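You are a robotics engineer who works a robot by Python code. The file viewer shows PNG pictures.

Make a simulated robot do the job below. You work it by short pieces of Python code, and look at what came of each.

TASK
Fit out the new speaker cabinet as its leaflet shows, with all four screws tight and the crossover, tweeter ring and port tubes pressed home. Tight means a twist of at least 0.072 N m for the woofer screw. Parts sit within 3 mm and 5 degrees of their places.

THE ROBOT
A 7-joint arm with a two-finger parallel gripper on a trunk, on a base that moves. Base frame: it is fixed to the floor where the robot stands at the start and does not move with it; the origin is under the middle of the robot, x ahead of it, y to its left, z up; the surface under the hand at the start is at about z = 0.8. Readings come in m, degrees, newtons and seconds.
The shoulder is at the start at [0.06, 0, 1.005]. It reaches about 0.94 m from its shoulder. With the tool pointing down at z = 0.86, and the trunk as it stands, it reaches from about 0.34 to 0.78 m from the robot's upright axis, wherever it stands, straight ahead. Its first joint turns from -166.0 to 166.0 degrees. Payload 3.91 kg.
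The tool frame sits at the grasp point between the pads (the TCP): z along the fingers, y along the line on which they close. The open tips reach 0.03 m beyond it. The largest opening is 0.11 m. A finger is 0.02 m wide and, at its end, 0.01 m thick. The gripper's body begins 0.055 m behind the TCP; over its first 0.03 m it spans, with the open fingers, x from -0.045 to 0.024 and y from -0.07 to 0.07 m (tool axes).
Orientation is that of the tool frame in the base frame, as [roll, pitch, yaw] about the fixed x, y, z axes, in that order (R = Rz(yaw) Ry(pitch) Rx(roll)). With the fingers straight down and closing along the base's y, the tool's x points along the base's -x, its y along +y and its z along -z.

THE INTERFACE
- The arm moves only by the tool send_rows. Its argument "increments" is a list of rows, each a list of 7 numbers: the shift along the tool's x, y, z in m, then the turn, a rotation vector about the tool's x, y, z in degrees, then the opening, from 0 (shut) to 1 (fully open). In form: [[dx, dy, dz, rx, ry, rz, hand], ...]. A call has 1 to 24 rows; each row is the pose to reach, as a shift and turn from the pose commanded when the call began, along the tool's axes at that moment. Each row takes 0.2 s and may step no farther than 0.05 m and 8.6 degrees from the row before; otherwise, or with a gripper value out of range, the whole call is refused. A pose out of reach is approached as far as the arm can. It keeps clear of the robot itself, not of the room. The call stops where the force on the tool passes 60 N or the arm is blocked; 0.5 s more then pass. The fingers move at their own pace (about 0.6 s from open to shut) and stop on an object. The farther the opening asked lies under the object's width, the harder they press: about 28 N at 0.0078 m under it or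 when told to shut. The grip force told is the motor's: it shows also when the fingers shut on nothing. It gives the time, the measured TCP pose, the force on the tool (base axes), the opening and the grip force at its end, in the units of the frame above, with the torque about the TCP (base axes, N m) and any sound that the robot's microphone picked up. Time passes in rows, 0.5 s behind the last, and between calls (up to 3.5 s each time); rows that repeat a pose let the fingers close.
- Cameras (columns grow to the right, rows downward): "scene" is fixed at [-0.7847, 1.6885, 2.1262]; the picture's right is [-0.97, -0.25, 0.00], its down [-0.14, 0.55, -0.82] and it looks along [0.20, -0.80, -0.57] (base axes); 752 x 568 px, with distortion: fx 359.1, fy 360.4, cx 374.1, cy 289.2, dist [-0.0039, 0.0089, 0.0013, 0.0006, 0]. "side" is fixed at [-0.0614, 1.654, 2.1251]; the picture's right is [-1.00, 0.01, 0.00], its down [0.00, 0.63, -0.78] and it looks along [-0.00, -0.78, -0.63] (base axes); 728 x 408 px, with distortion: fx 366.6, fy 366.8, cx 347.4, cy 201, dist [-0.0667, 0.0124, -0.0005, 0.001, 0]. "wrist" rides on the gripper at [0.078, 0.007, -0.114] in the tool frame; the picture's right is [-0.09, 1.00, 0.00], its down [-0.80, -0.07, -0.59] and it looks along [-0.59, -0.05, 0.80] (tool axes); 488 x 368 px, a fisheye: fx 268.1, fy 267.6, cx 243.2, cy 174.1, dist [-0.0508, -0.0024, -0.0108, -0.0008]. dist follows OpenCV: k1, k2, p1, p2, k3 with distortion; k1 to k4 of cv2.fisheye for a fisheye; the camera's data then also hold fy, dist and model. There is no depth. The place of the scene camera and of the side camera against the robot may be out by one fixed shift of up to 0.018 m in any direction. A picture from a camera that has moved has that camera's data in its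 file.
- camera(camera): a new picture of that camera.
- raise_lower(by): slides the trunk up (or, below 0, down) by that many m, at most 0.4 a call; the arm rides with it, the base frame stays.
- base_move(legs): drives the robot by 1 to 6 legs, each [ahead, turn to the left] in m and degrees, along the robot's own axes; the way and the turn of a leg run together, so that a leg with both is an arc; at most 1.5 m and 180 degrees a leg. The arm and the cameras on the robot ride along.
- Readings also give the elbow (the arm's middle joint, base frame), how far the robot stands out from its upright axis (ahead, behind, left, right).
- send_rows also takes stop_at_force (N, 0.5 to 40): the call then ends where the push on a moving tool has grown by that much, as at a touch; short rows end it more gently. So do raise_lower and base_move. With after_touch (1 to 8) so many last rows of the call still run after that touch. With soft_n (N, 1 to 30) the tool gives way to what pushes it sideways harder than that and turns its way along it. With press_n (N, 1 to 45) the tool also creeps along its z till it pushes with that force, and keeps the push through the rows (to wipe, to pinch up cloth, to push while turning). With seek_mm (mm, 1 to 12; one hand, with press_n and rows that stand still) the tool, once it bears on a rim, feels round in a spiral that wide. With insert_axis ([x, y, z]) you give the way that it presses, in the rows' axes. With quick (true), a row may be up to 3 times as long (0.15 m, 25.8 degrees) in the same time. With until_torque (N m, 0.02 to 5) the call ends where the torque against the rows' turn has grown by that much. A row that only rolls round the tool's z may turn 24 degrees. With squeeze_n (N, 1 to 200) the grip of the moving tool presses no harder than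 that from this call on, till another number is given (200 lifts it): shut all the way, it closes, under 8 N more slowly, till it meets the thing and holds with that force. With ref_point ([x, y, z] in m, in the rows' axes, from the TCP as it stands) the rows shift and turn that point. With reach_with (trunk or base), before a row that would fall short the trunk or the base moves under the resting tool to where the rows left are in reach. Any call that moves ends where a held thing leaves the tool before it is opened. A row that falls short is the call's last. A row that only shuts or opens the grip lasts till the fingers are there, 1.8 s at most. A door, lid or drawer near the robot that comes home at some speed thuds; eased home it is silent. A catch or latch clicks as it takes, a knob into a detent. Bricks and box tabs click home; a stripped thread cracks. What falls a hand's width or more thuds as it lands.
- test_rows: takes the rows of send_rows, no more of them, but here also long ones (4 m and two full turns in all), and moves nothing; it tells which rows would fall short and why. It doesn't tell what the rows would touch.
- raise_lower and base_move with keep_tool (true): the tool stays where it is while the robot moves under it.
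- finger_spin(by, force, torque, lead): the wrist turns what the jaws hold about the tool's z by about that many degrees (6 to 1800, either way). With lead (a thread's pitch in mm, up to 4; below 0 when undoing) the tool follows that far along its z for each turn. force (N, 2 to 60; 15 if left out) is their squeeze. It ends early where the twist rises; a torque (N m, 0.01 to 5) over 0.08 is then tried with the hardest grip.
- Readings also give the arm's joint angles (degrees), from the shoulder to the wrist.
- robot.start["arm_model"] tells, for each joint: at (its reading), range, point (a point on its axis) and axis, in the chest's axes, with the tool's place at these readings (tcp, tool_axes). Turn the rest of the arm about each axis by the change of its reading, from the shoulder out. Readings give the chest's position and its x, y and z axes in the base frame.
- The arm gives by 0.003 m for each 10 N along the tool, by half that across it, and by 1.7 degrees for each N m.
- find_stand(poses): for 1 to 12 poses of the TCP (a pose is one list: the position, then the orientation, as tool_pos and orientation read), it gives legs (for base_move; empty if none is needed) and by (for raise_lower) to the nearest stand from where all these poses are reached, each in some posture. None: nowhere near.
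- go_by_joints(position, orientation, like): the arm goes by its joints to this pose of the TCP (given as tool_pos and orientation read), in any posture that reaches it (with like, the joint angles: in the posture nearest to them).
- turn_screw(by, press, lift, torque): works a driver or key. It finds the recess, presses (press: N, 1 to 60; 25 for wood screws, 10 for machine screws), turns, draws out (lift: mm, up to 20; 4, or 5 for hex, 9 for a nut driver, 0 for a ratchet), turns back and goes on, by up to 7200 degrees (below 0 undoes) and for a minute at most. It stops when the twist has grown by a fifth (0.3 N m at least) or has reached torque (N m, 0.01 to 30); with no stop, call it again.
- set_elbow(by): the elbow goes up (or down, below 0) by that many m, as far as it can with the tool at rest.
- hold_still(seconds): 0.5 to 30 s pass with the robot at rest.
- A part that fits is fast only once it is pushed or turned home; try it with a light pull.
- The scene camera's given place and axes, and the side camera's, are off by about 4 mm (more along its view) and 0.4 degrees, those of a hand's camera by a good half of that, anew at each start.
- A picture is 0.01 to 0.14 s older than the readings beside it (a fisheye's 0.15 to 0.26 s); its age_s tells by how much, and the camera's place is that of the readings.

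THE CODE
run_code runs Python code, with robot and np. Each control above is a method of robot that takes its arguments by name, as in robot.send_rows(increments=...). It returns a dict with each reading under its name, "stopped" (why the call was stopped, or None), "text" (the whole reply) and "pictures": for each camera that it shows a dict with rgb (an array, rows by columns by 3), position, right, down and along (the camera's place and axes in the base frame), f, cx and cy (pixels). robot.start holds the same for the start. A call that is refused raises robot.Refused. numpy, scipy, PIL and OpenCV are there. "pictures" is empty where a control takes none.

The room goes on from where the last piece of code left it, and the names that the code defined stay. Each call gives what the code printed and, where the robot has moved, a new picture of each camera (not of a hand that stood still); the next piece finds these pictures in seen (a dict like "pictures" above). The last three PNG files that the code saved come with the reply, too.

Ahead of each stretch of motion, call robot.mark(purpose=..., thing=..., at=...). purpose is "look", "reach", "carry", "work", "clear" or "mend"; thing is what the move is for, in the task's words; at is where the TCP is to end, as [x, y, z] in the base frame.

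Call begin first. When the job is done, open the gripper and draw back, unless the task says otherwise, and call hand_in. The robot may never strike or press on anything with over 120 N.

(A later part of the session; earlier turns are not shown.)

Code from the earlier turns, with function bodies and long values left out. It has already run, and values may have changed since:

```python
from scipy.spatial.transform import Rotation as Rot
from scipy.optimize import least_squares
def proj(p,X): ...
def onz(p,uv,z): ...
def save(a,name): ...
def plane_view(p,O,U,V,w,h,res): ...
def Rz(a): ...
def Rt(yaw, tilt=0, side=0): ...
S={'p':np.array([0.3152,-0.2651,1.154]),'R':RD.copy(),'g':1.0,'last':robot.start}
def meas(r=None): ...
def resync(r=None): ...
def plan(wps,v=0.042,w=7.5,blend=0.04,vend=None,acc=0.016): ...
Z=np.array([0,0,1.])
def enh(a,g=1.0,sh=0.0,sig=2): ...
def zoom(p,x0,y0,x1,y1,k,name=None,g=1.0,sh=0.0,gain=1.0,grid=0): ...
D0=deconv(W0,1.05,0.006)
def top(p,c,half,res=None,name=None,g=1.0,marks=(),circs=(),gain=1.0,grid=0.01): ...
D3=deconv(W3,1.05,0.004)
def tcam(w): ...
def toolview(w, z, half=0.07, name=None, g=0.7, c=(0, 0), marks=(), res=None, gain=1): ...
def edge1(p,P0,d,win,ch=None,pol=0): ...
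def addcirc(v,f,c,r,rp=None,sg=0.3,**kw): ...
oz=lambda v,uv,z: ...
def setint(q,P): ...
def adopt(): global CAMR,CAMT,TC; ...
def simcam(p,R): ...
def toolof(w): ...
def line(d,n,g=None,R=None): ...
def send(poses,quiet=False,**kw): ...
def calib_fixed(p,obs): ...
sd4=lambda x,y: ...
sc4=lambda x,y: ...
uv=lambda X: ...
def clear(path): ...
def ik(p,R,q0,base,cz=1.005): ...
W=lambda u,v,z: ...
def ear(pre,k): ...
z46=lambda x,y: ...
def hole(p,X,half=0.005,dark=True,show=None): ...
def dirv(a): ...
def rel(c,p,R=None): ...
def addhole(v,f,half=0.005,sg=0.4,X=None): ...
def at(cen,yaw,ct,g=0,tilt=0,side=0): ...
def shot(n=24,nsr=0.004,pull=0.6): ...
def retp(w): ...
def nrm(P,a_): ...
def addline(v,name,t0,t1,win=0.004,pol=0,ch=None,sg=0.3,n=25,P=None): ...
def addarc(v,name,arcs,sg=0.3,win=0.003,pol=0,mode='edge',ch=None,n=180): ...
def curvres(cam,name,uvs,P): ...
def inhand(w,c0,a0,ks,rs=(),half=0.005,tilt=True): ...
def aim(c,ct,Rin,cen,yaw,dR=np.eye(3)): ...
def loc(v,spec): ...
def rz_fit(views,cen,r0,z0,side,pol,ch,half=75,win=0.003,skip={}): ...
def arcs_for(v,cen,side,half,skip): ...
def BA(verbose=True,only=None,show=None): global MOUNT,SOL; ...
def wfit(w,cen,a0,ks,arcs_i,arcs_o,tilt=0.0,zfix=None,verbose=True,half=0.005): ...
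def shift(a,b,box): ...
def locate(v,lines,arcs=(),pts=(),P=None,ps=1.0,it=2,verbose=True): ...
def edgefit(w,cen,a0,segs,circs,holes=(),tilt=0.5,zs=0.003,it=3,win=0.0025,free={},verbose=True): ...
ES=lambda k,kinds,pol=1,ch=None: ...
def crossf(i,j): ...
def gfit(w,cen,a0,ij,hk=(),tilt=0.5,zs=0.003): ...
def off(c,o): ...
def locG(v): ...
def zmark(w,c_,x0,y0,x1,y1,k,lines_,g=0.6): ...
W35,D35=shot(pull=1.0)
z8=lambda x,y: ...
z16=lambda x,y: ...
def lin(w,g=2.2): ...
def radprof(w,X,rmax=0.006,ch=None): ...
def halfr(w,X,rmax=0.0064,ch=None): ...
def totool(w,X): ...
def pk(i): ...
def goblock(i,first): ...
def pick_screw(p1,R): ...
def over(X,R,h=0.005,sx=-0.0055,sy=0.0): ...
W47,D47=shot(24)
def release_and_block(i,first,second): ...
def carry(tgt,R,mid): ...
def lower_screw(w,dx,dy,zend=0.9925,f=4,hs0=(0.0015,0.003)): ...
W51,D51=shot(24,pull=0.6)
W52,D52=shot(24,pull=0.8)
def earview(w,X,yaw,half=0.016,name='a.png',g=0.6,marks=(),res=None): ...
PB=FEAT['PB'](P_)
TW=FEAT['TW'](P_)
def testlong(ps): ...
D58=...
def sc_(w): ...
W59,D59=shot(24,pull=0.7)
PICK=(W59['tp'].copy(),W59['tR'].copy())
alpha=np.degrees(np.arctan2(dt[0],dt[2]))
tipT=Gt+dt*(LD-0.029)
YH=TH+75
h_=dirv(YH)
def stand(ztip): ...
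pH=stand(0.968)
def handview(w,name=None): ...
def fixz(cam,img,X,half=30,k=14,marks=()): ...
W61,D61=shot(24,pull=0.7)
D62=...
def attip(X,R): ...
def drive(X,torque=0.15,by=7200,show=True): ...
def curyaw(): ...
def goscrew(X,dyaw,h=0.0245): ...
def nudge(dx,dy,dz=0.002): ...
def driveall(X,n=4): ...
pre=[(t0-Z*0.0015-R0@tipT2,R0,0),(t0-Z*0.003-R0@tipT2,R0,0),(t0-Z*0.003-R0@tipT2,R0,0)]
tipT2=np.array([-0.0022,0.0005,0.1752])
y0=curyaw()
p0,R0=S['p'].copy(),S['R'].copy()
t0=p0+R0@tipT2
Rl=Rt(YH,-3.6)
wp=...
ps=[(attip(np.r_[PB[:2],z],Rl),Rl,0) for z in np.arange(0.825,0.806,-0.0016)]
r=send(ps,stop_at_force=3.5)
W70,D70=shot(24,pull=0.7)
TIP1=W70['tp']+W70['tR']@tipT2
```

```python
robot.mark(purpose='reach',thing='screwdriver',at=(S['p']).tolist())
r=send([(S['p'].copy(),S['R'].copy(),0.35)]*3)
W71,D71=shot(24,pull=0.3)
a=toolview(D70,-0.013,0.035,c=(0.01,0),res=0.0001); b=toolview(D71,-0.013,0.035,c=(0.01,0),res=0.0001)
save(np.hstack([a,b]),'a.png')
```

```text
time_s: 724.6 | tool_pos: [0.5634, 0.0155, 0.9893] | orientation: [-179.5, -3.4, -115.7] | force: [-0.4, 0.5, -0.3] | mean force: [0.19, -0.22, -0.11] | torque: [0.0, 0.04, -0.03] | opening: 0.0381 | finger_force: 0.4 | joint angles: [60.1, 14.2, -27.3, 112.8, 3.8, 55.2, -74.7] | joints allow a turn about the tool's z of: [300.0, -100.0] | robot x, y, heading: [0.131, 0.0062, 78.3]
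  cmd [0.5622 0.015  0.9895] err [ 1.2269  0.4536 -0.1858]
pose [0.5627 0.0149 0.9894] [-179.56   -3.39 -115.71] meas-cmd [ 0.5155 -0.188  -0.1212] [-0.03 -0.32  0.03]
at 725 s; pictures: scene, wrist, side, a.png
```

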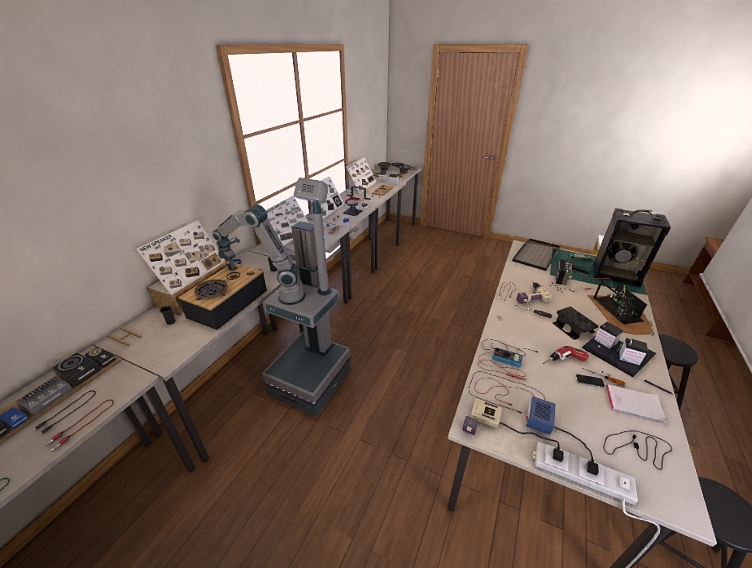

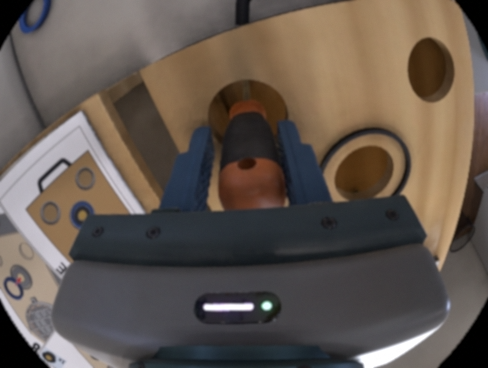

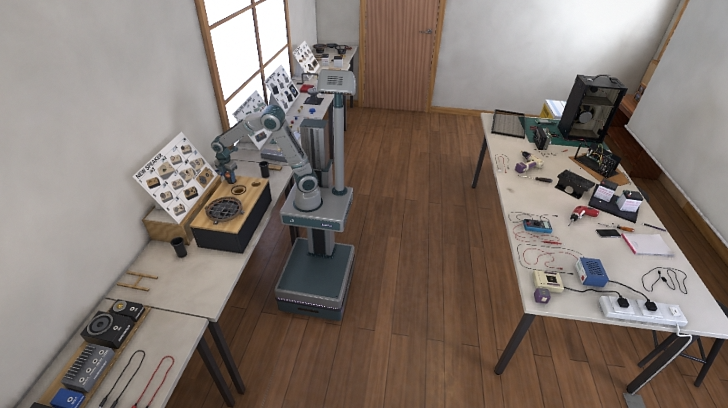

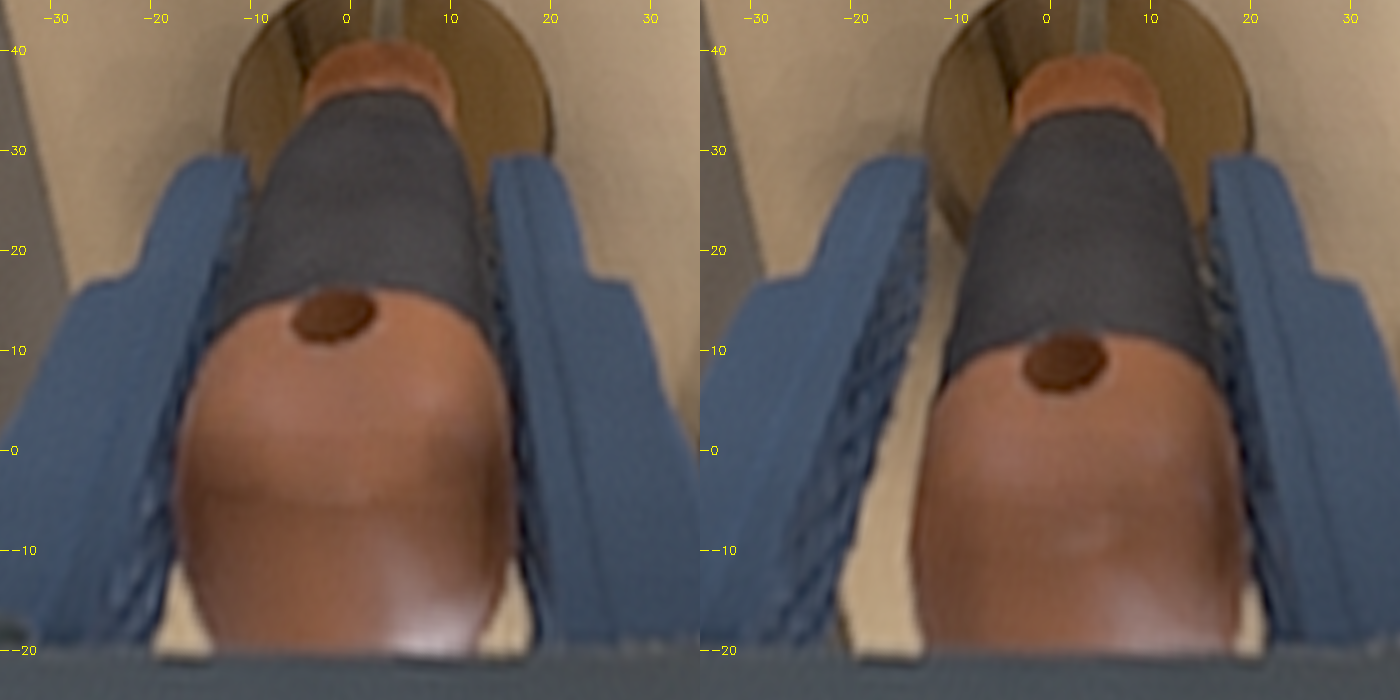

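```python
oc=S['p']-W71['tp']
G0=W71['tp'].copy(); G2=W71['tp']+W71['tR']@np.array([-0.0045,0.0008,0])+Z*0.0005
axd=(TIP1-G2); axd/=np.linalg.norm(axd); ln=np.degrees(np.arcsin(-axd@h_)); print('lean',ln)
ps=[]; n=11
for i in range(1,n+1):
    f=i/n; f=0.5*(f+ (1-np.cos(np.pi*f))/2)
    Rk=Rt(YH,-3.5+(alpha-ln+3.5)*f); s=0.020*f
    g_=min(1,f*2); ps.append((G0*(1-g_)+G2*g_-Rk[:,2]*s+oc,Rk,0.36))
ps+=[ps[-1]]*2
assert testlong(ps)
robot.mark(purpose='reach',thing='screwdriver',at=ps[-1][0].tolist())
r=send(ps)
W72,D72=shot(24,pull=0.6)
save(np.hstack([handview(D61),handview(D72)]),'a.png')
zoom(D61,290,65,420,125,9,'b.png',g=0.7); zoom(D72,290,65,420,125,9,'c.png',g=0.7);
```

```text
lean 4.0839994419401675
13 rows every row is in reach
time_s: 727.3 | tool_pos: [0.5565, 0.0028, 1.0003] | orientation: [-179.9, 63.2, -115.4] | force: [0.2, 0.2, 0.3] | mean force: [-0.07, -0.45, 0.39] | torque: [0.0, -0.01, 0.04] | opening: 0.0393 | finger_force: 0.1 | joint angles: [94.4, 21.3, -21.2, 122.9, 70.7, 80.3, -144.4] | joints allow a turn about the tool's z of: [320.0, -30.0] | robot x, y, heading: [0.131, 0.0062, 78.3]
  cmd [0.5558 0.0033 0.9988] err [ 0.6723 -0.5487  1.5045]
pose [0.5573 0.0034 0.9995] [-179.84   63.21 -115.38] meas-cmd [1.4453 0.019  0.7287] [ 0.27 -0.21  0.22]
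at 727 s; pictures: scene, wrist, side, a.png, b.png, c.png
```

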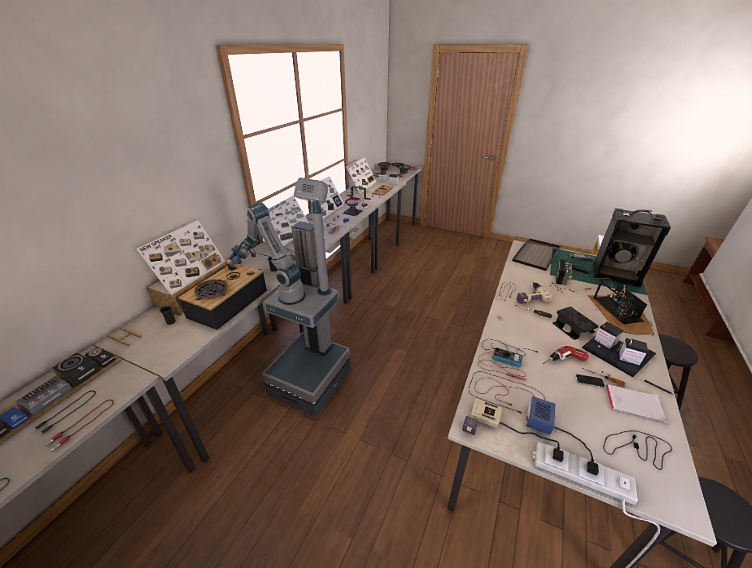

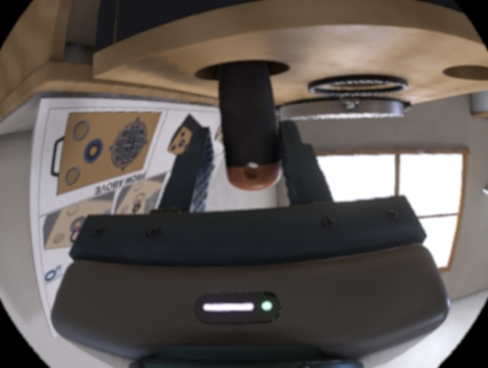

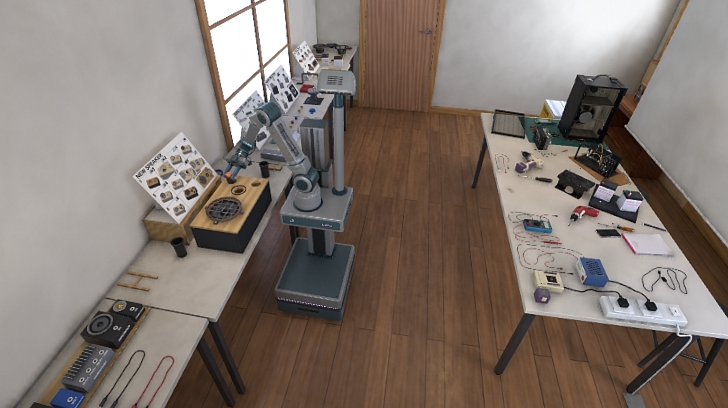

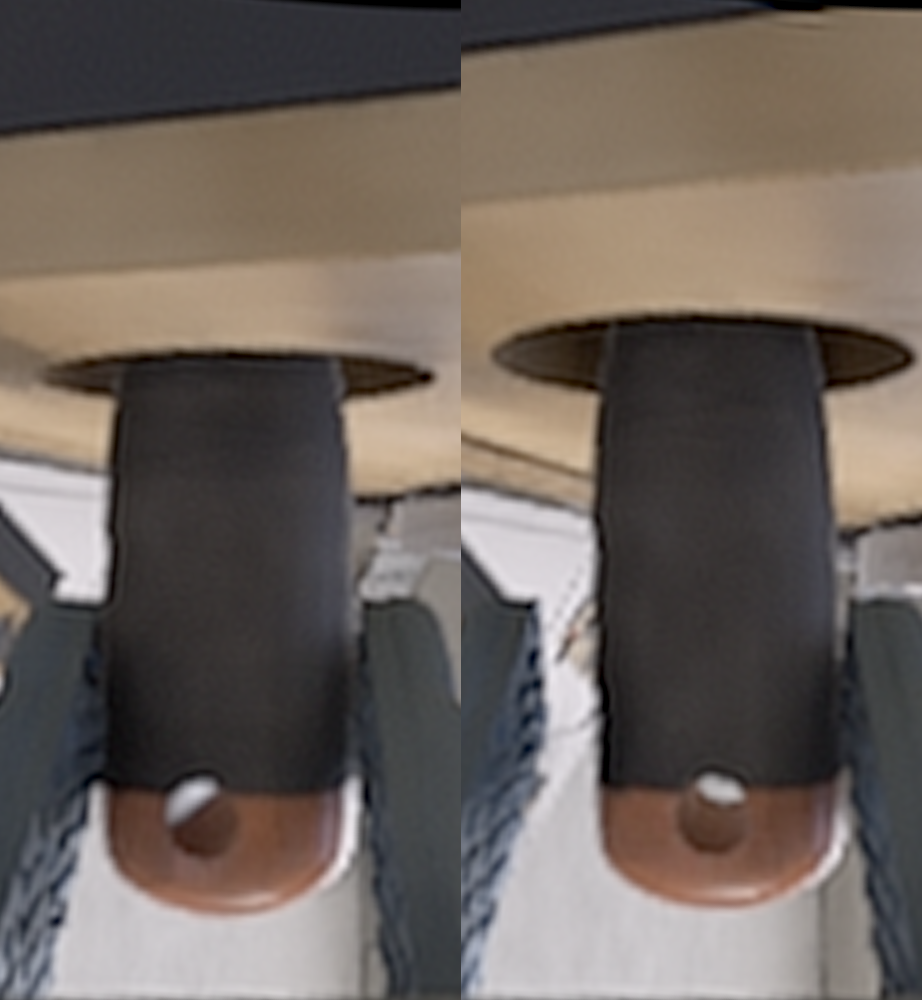

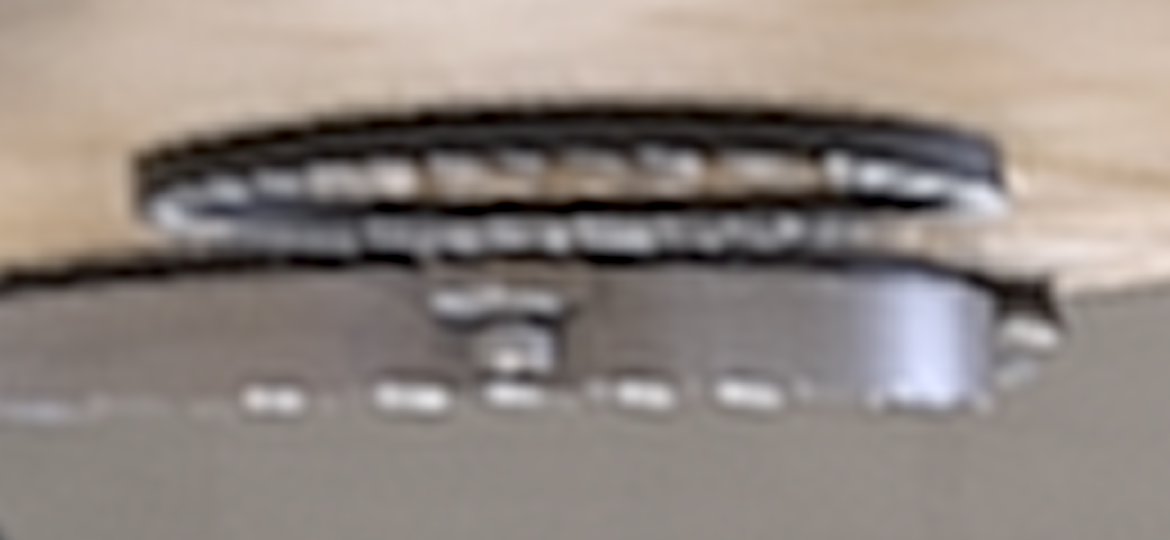

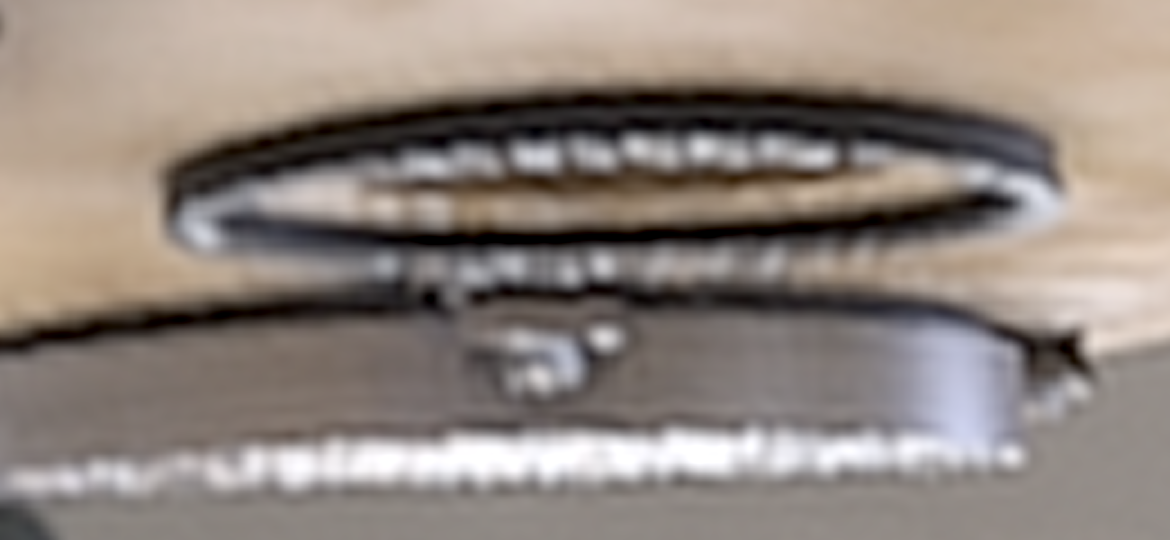

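```python
R=S['R']; p1=S['p']+R[:,1]*0.0012+R[:,2]*0.001
r=send([(p1,R,0.33),(p1,R,0),(p1,R,0)])
W73,D73=shot(24,pull=0.6)
assert 0.028<r['opening']<0.037
p0,R0=S['p'].copy(),S['R'].copy(); t0=p0+R0@tipT
def att(X,R): return np.array(X)-R@tipT
Ra=Rt(YH,alpha-2); Rb=Rt(YH,alpha)
pl,Rl_=PICK[0].copy(),Rt(91.9,-20)
wps=[(att(t0+Z*0.03,Ra),Ra),(att(np.r_[PB[:2],0.90],Rb),Rb),(att(np.r_[PB[:2],0.985],Rb),Rb),(pH+np.array([0.003,-0.07,0.025]),Rt(YH+3,alpha-8)),((0.575,-0.16,1.10),Rt(78,35)),(pl+Z*0.15,Rt(90,-2)),(pl+Z*0.05,Rl_),(pl+Z*0.012,Rl_)]
ps=plan(wps,blend=0.025,vend=0.006); ps+=[ps[-1]]
for p,R,g in ps: print((p+R@tipT-PB).round(3),end=' ')
assert testlong(ps)
robot.mark(purpose='carry',thing='screwdriver',at=pl.tolist())
r=send(ps)
W74,D74=shot(24,pull=0.7)
save(np.hstack([handview(D59),handview(D74)]),'a.png')
```

```text
time_s: 728.0 | tool_pos: [0.5553, 0.0036, 0.9997] | orientation: [-179.9, 63.2, -115.4] | force: [-0.2, 0.0, 0.8] | mean force: [0.03, 0.19, 0.55] | torque: [0.0, 0.02, 0.0] | opening: 0.0309 | finger_force: 27.8 | joint angles: [94.4, 21.2, -21.2, 123.2, 70.6, 80.2, -144.5] | joints allow a turn about the tool's z of: [320.0, -30.0] | robot x, y, heading: [0.131, 0.0062, 78.3]
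  cmd [0.556  0.0047 0.9988] err [-0.6993 -1.0827  0.9221]
pose [0.556  0.0037 0.9996] [-179.85   63.22 -115.38] meas-cmd [-0.0155 -0.9741  0.8216] [ 0.2  -0.15  0.15]
[ 0.002  0.002 -0.116] [ 0.001  0.001 -0.083] [ 0.     0.    -0.042] [-0.     0.    -0.002] [-0.001 -0.012  0.03 ] [-0.003 -0.06   0.038] [-0.004 -0.109  0.03 ] [-0.003 -0.154  0.013] [-0.002 -0.199 -0.002] [ 0.001 -0.24  -0.015] [ 0.004 -0.27  -0.026] [ 0.008 -0.294 -0.034] [ 0.013 -0.316 -0.04 ] [ 0.018 -0.337 -0.044] [ 0.024 -0.355 -0.047] [ 0.029 -0.368 -0.058] [ 0.031 -0.376 -0.075] [ 0.033 -0.38  -0.096] [ 0.034 -0.381 -0.118] [ 0.034 -0.381 -0.131] [ 0.034 -0.381 -0.131] 21 rows every row is in reach
time_s: 732.4 | tool_pos: [0.5853, -0.192, 0.8468] | orientation: [-179.9, -20.0, -87.9] | force: [0.3, 0.0, -1.1] | torque: [0.08, 0.0, 0.01] | opening: 0.0309 | finger_force: 28.2 | joint angles: [74.3, 39.2, -35.5, 110.0, 7.4, 27.8, -121.5] | joints allow a turn about the tool's z of: [340.0, -100.0] | robot x, y, heading: [0.131, 0.0062, 78.3]
  cmd [ 0.5843 -0.1915  0.848 ] err [ 1.0086 -0.5204 -1.1903]
pose [ 0.5854 -0.1935  0.8468] [-179.97  -20.01  -87.86] meas-cmd [ 1.1504 -2.0295 -1.1879] [-0.01 -0.03  0.25]
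at 732 s; pictures: scene, wrist, side, a.png
```

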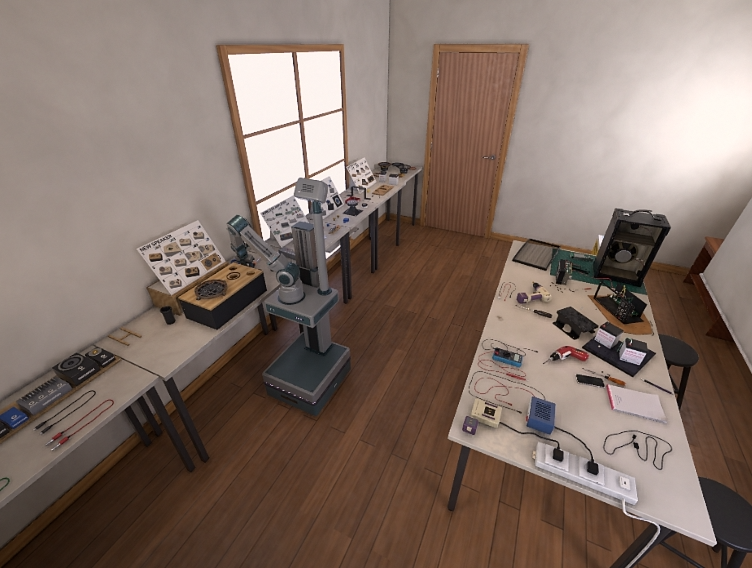

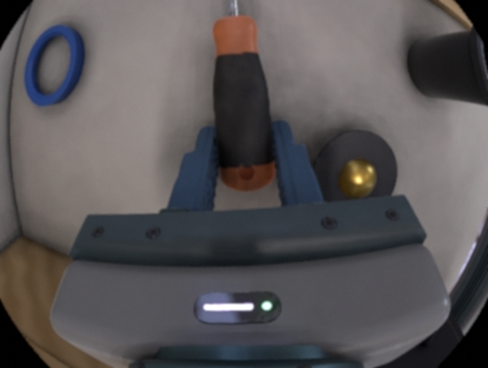

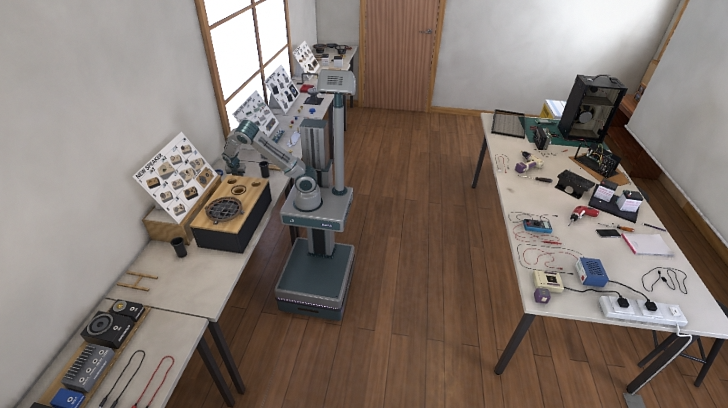

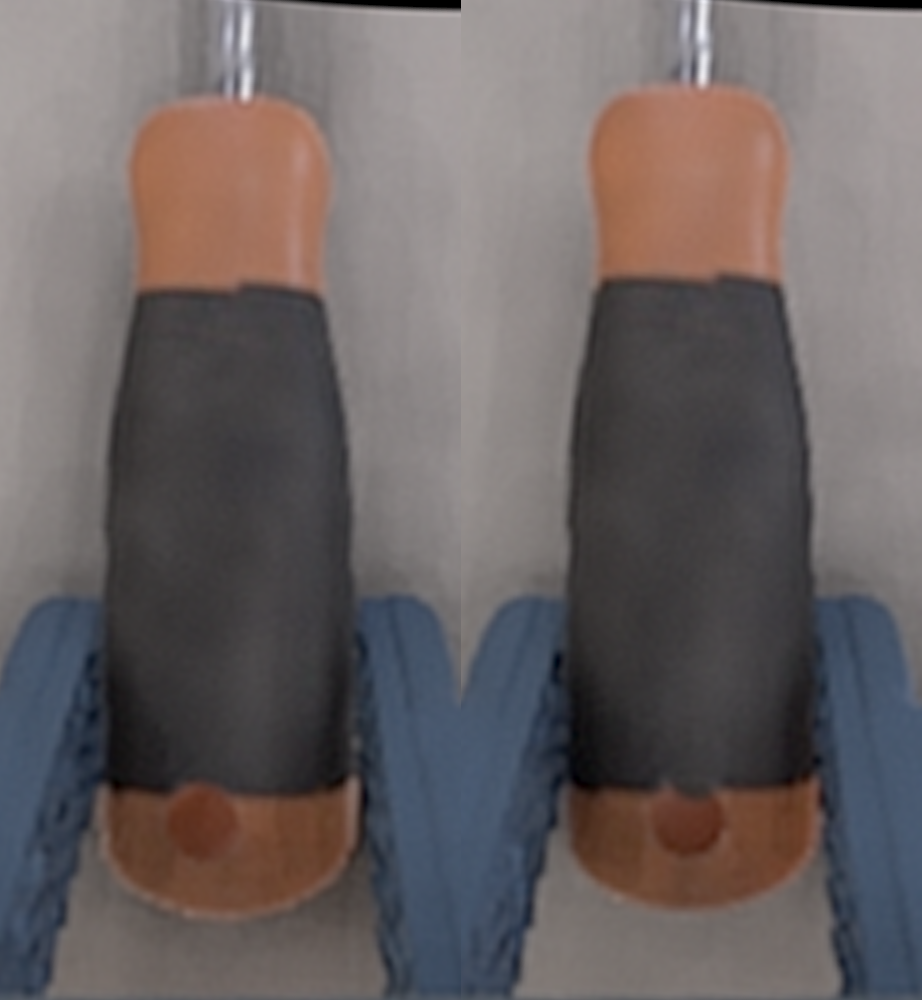

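```python
p0,R0=S['p'].copy(),S['R'].copy()
ps=[(p0-Z*h+np.array([-0.0005,0.001,0]),R0,0) for h in np.arange(0.002,0.0165,0.0016)]
r=send(ps,stop_at_force=3)
ims=[]
for v in (D0,D3,D51,D58,D52,D35):
    v=sc_(v); X=np.array([0.510,-0.173,0.825]); dv=X-v['position']; dv/=np.linalg.norm(dv); e1=np.cross(dv,Z); e1/=np.linalg.norm(e1); e2=np.cross(dv,e1)
    ims.append(np.ascontiguousarray(enh(plane_view(v,X-e1*0.045-e2*0.045,e1,e2,0.09,0.09,0.0002),0.6)).astype(np.uint8)[:449,:449])
    print(np.degrees(np.arccos(-dv[2])))
save(np.vstack([np.hstack(ims[:3]),np.hstack(ims[3:])]),'a.png')
ims=[]
for v in (D0,D3,D58,D59,D74,D62):
    v=sc_(v); X=np.array([0.755,-0.280,0.806]); dv=X-v['position']; dv/=np.linalg.norm(dv); e1=np.cross(dv,Z); e1/=np.linalg.norm(e1); e2=np.cross(dv,e1)
    ims.append(np.ascontiguousarray(enh(plane_view(v,X-e1*0.055-e2*0.055,e1,e2,0.11,0.11,0.00024),0.6)).astype(np.uint8)[:449,:449])
    print(np.degrees(np.arccos(-dv[2])))
save(np.vstack([np.hstack(ims[:3]),np.hstack(ims[3:])]),'b.png')
```

```text
time_s: 734.9 | tool_pos: [0.5837, -0.1885, 0.835] | orientation: [-179.9, -20.0, -87.9] | force: [0.2, 0.1, -0.1] | torque: [0.03, 0.0, 0.03] | opening: 0.0309 | finger_force: 28.3 | joint angles: [74.5, 40.2, -34.7, 110.7, 7.7, 26.1, -121.1] | joints allow a turn about the tool's z of: [340.0, -110.0] | robot x, y, heading: [0.131, 0.0062, 78.3] | stopped in row 10: the force on the tool changed by as much as was asked; the commanded pose now lies on the row's line, as far along as the tool got
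  cmd [ 0.5846 -0.1919  0.835 ] err [-0.8967  3.4002  0.    ]
32.65919089375342
38.742071621909936
24.75814604178738
21.36739537094251
53.759512069844064
30.924601076213968
48.126115442804235
61.30400339063331
42.54609904589559
48.249993243607896
46.17310918971823
47.357798913051944
at 735 s; pictures: scene, wrist, side, a.png, b.png
```

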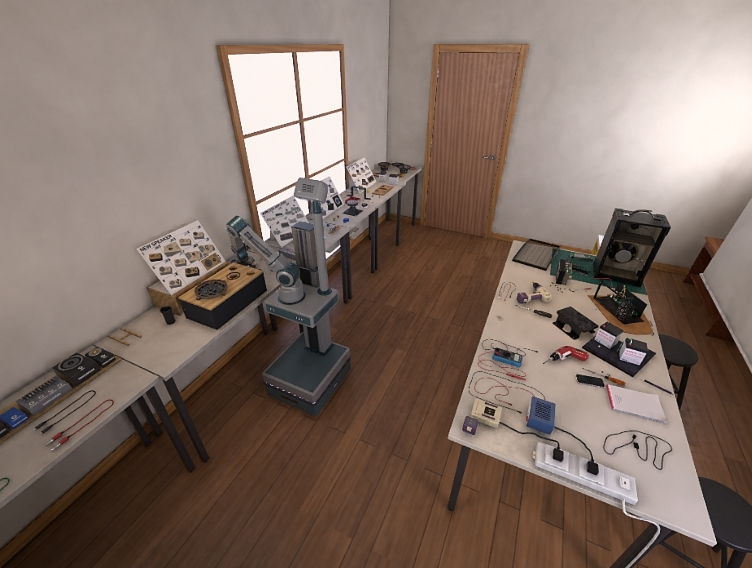

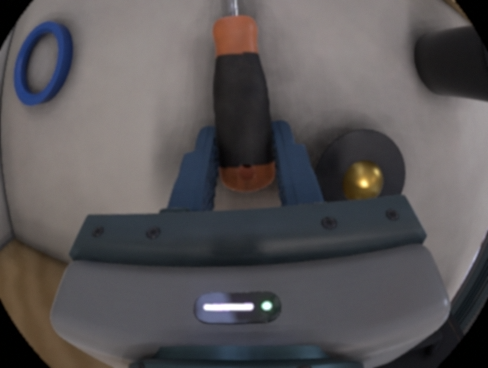

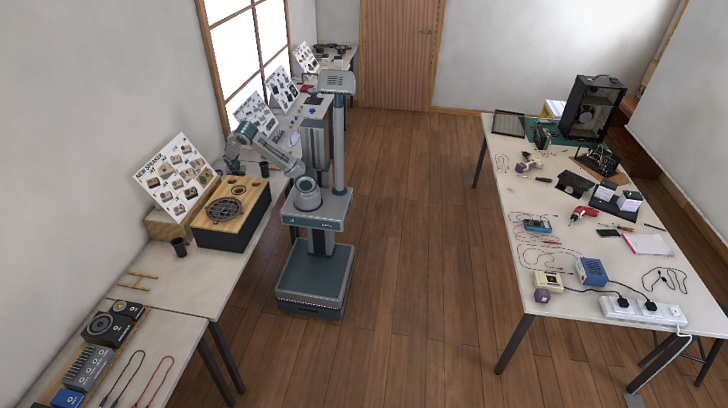

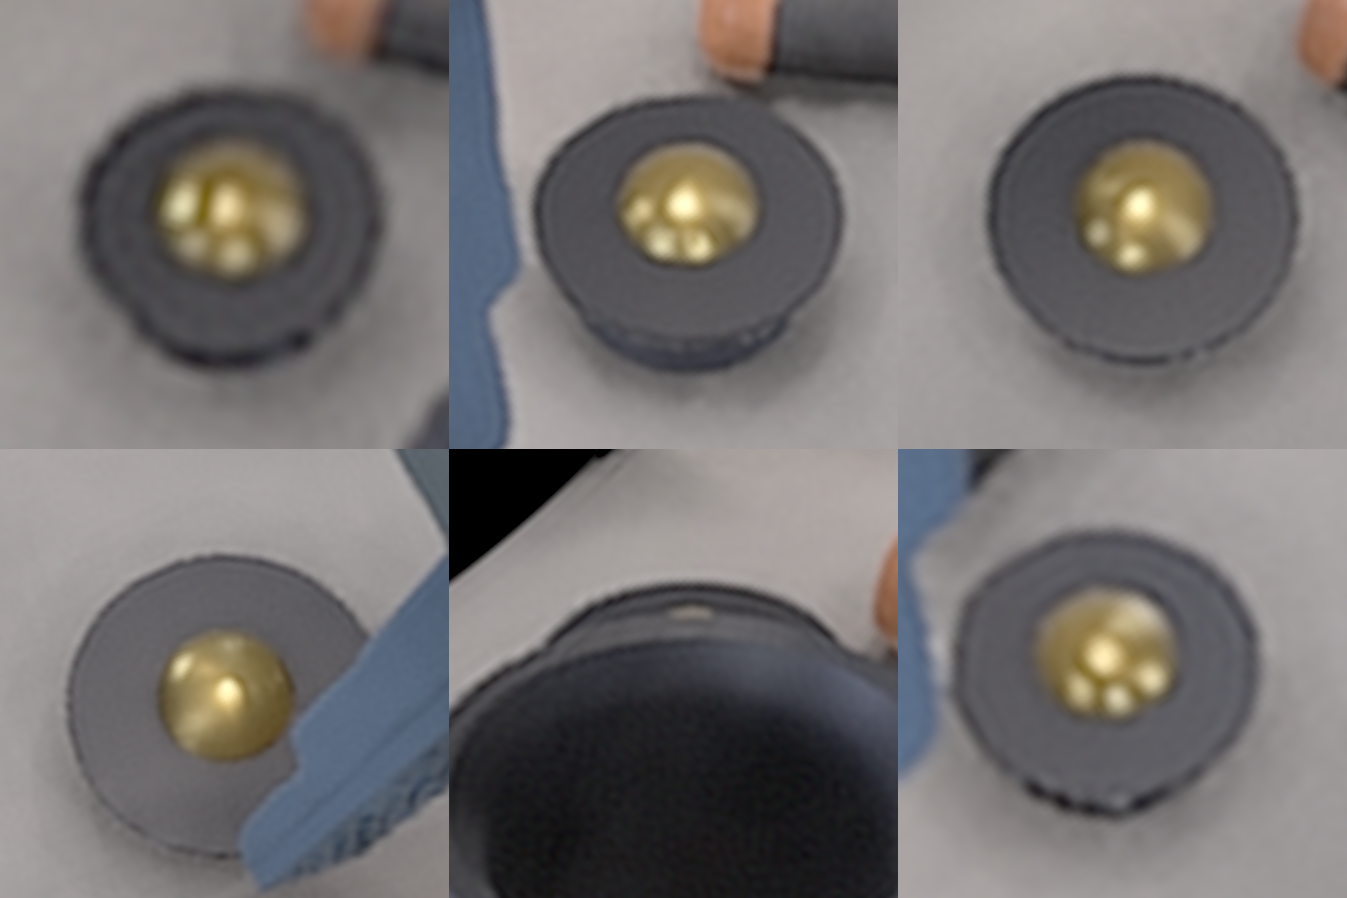

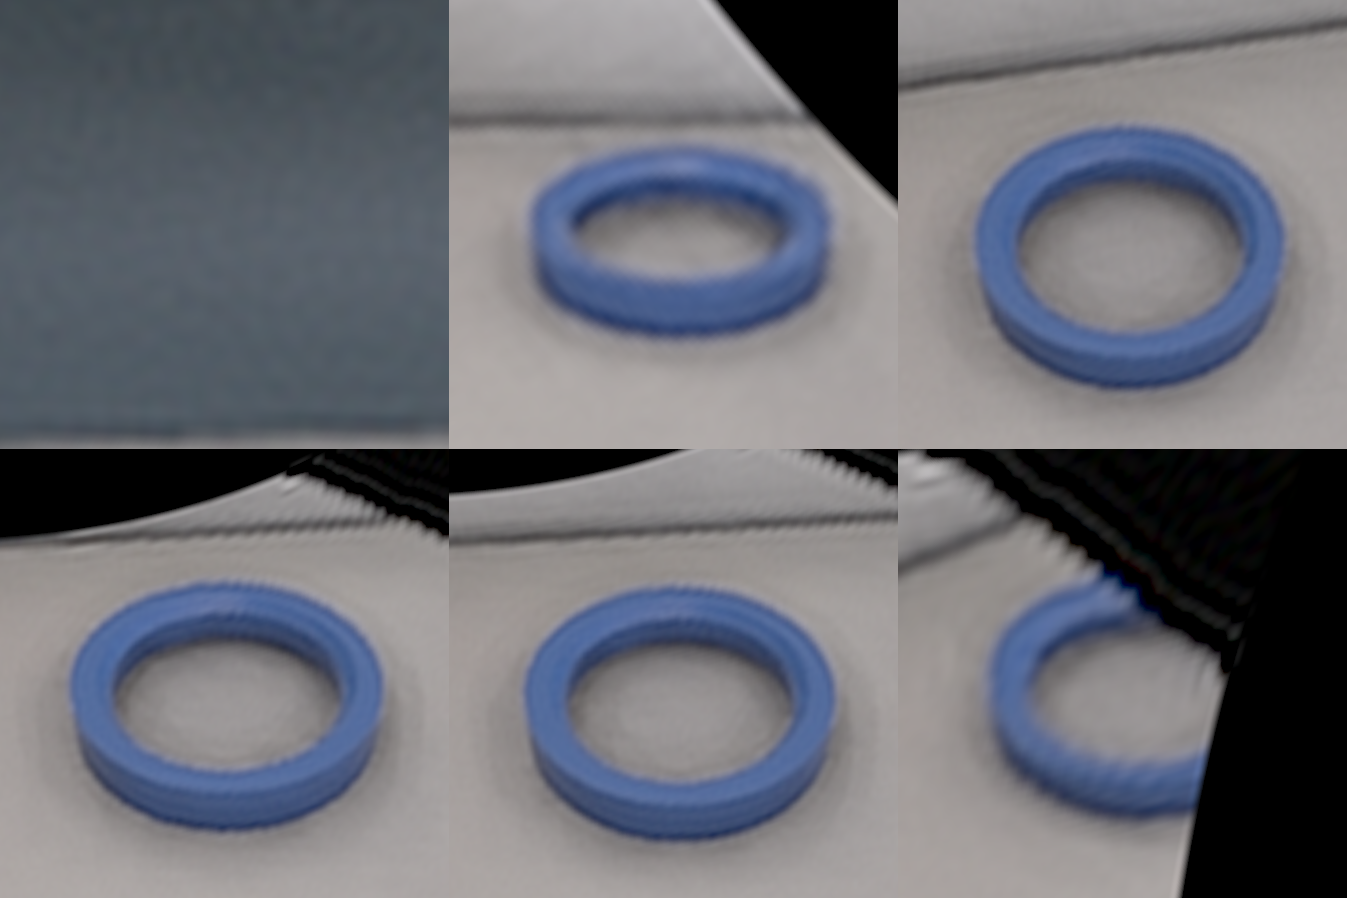

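```python
def mvfit(views,c0,r0,specs,h0=0.003,win=0.003,fix={}):
    """specs per view: list of (arc relative to the direction away from camera, which 't'/'b', pol)"""
    x=np.r_[c0,r0,h0]
    for it in range(3):
        ob=[]
        for v,sp in zip(views,specs):
            az=np.degrees(np.arctan2(*(x[:2]-v['position'][:2])[::-1]))
            for (lo,hi),wh,pol in sp:
                c=x[:3]-(Z*x[4] if wh=='b' else 0)
                E=np.array([edge1(v,c+x[3]*dirv(a),dirv(a),win if it==0 else 0.002,None,pol) for a in np.arange(az+lo,az+hi,4.)])
                ob.append((v,wh,proj(v,E)))
        def f(x):
            res=[]
            for v,wh,u in ob:
                c=x[:3]-(Z*x[4] if wh=='b' else 0); res+=list((np.linalg.norm(onz(v,u,c[2])-c,axis=1)-x[3])/0.0003/np.sqrt(len(u)/3))
            return np.array(res+[(x[4]-h0)/0.004])
        so=least_squares(f,x,x_scale=0.001,loss='soft_l1'); x=so.x
    print((x*1000).round(2),'cost',round(so.cost,1)); return x
far=((-75,75),'t',1); near=((105,255),'b',1); sides=[((95,125),'b',1),((235,265),'b',1)]
vs=[sc_(D3),D51,D58,sc_(D35),D74]
xt=mvfit(vs,[0.510,-0.173,0.828],0.031,[[((-75,-15),'t',1),((15,75),'t',1)]+sides,[far,near],[((-20,75),'t',1),((105,170),'b',1)],[((-75,30),'t',1)]+sides[1:],[((15,75),'t',1),((-75,-50),'t',1)][:1]])
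vs=[sc_(D3),D58,D59,D74]
xr=mvfit(vs,[0.755,-0.280,0.811],0.037,[[far,near]]*4,h0=0.01,win=0.005)
top(D58,xr[:3],0.05,name='a.png',circs=[(xr[:3],xr[3]),(xr[:3]-Z*xr[4],xr[3]),(xr[:3],0.028)],g=0.6)
top(D3,xt[:3],0.05,name='b.png',circs=[(xt[:3],xt[3]),(np.r_[xt[:2],0.801],0.0225)],g=0.6)
top(W47 and D47,TW,0.05,name='c.png',circs=[(TW,0.036),(TW,0.040),(TW-Z*0.0016,0.024)],g=0.6);
```

```text
[ 514.61 -175.04  825.26   31.48    1.83] cost 52.4
[ 745.72 -277.3   815.07   35.34   12.38] cost 96.4
at 735 s; pictures: a.png, b.png, c.png
```

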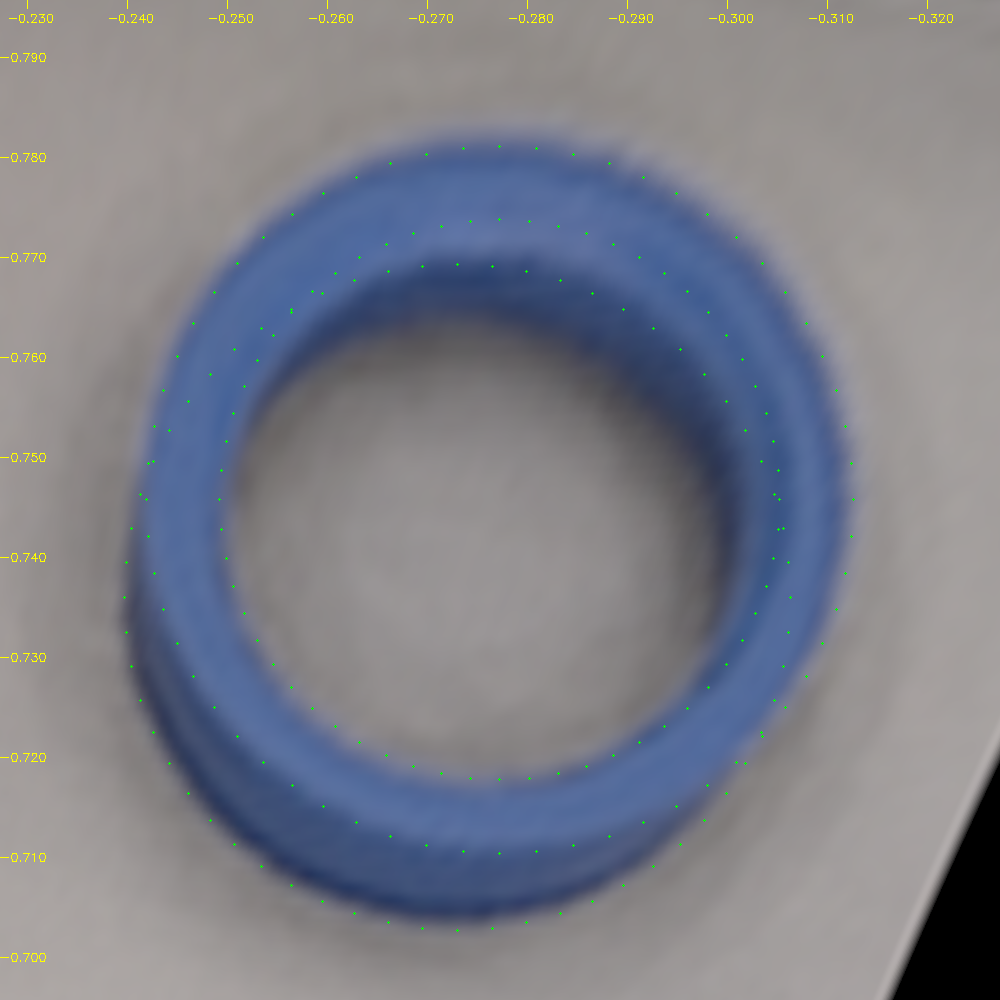

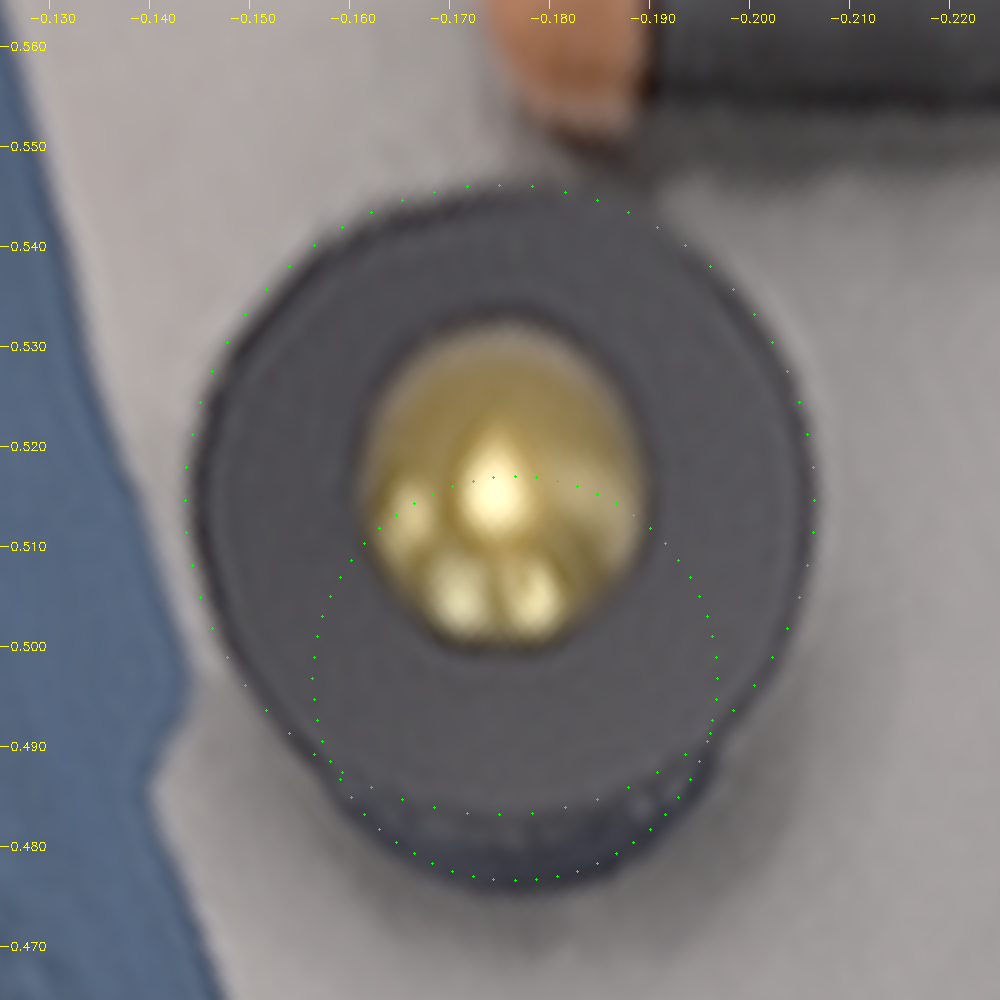

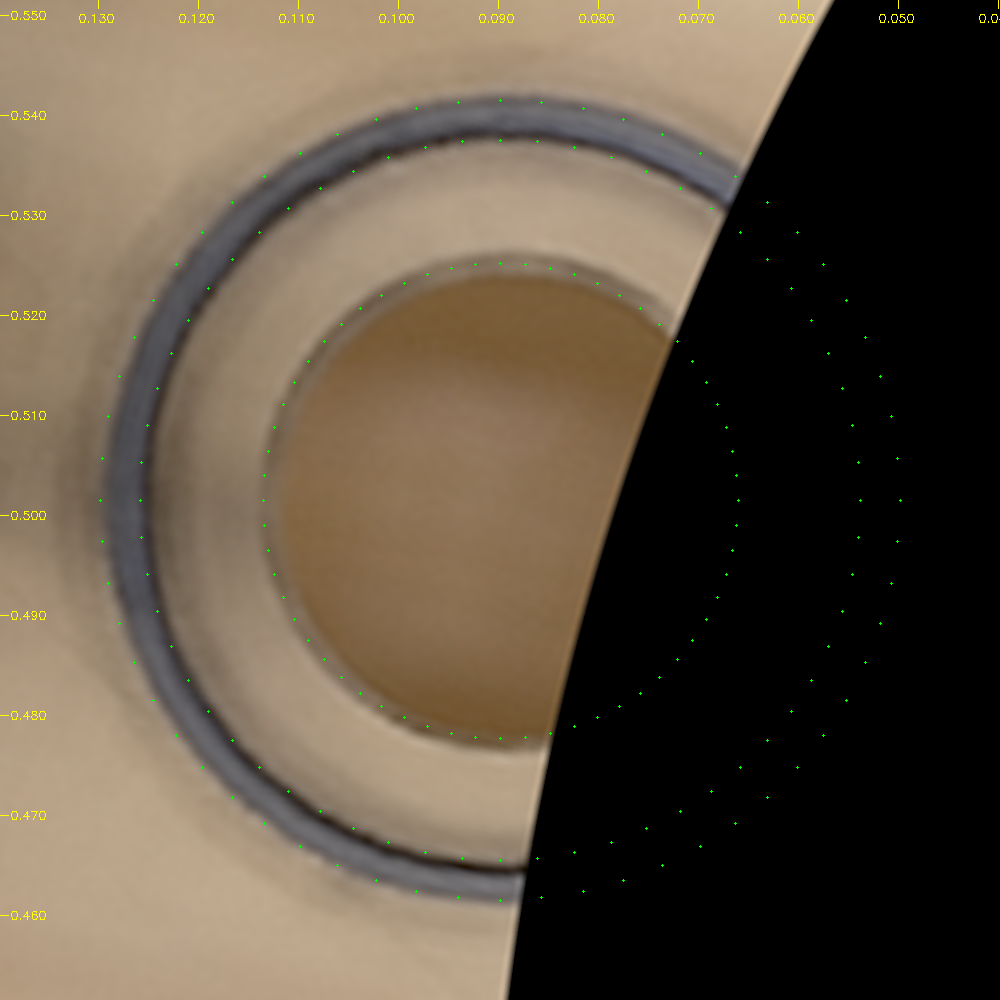

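```python
S['p']=S['p']+0.5*(meas()[0]-S['p'])
p0,R0=S['p'].copy(),S['R'].copy()
robot.mark(purpose='clear',thing='screwdriver',at=(p0-R0[:,2]*0.045).tolist())
r=send([(p0,R0,0.42),(p0-R0[:,2]*0.004,R0,0.45),(p0-R0[:,2]*0.02,R0,0.45),(p0-R0[:,2]*0.045+Z*0.003,Rt(90,-17),0.48)],quiet=True)
Rtw=Rt(48)
ph=np.array([0.5140,-0.1745,0.876])
ps=plan([((0.555,-0.175,0.905),Rt(72,-7),0.62),(ph+Z*0.018,Rt(51,0),0.74),(ph,Rtw,0.74)],blend=0.02); ps+=[ps[-1]]*2
assert testlong(ps)
robot.mark(purpose='reach',thing='tweeter',at=(ph-Z*0.024).tolist())
r=send(ps)
W75,D75=shot(24,pull=0.7)
xt2=mvfit([D75,D51,D58,sc_(D3)],xt[:3],0.031,[[((-60,60),'t',1),((105,255),'b',1)],[far,near],[((-20,75),'t',1),((105,170),'b',1)],[((-75,-15),'t',1),((15,75),'t',1)]+sides])
top(D75,xt2[:3],0.05,name='a.png',circs=[(xt2[:3],xt2[3])],marks=[np.r_[W75['tp'][:2],xt2[2]]],g=0.6);
```

```text
10 rows every row is in reach
time_s: 738.6 | tool_pos: [0.5131, -0.1737, 0.8748] | orientation: [-179.8, -0.1, -132.0] | force: [-0.1, -0.2, 0.7] | mean force: [-0.28, -0.37, -0.16] | torque: [0.01, 0.01, 0.01] | opening: 0.0809 | finger_force: 0.1 | joint angles: [82.0, 29.8, -36.1, 116.7, 26.2, 41.4, -104.1] | joints allow a turn about the tool's z of: [310.0, -110.0] | robot x, y, heading: [0.131, 0.0062, 78.3]
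  cmd [ 0.514  -0.1745  0.876 ] err [-0.9  0.8 -1.2]
pose [ 0.5128 -0.1746  0.8748] [-179.77   -0.05 -132.04] meas-cmd [-1.2319 -0.1058 -1.2419] [-0.19 -0.13 -0.04]
[ 514.38 -175.17  825.42   31.56    1.57] cost 31.2
at 739 s; pictures: scene, wrist, side, a.png
```

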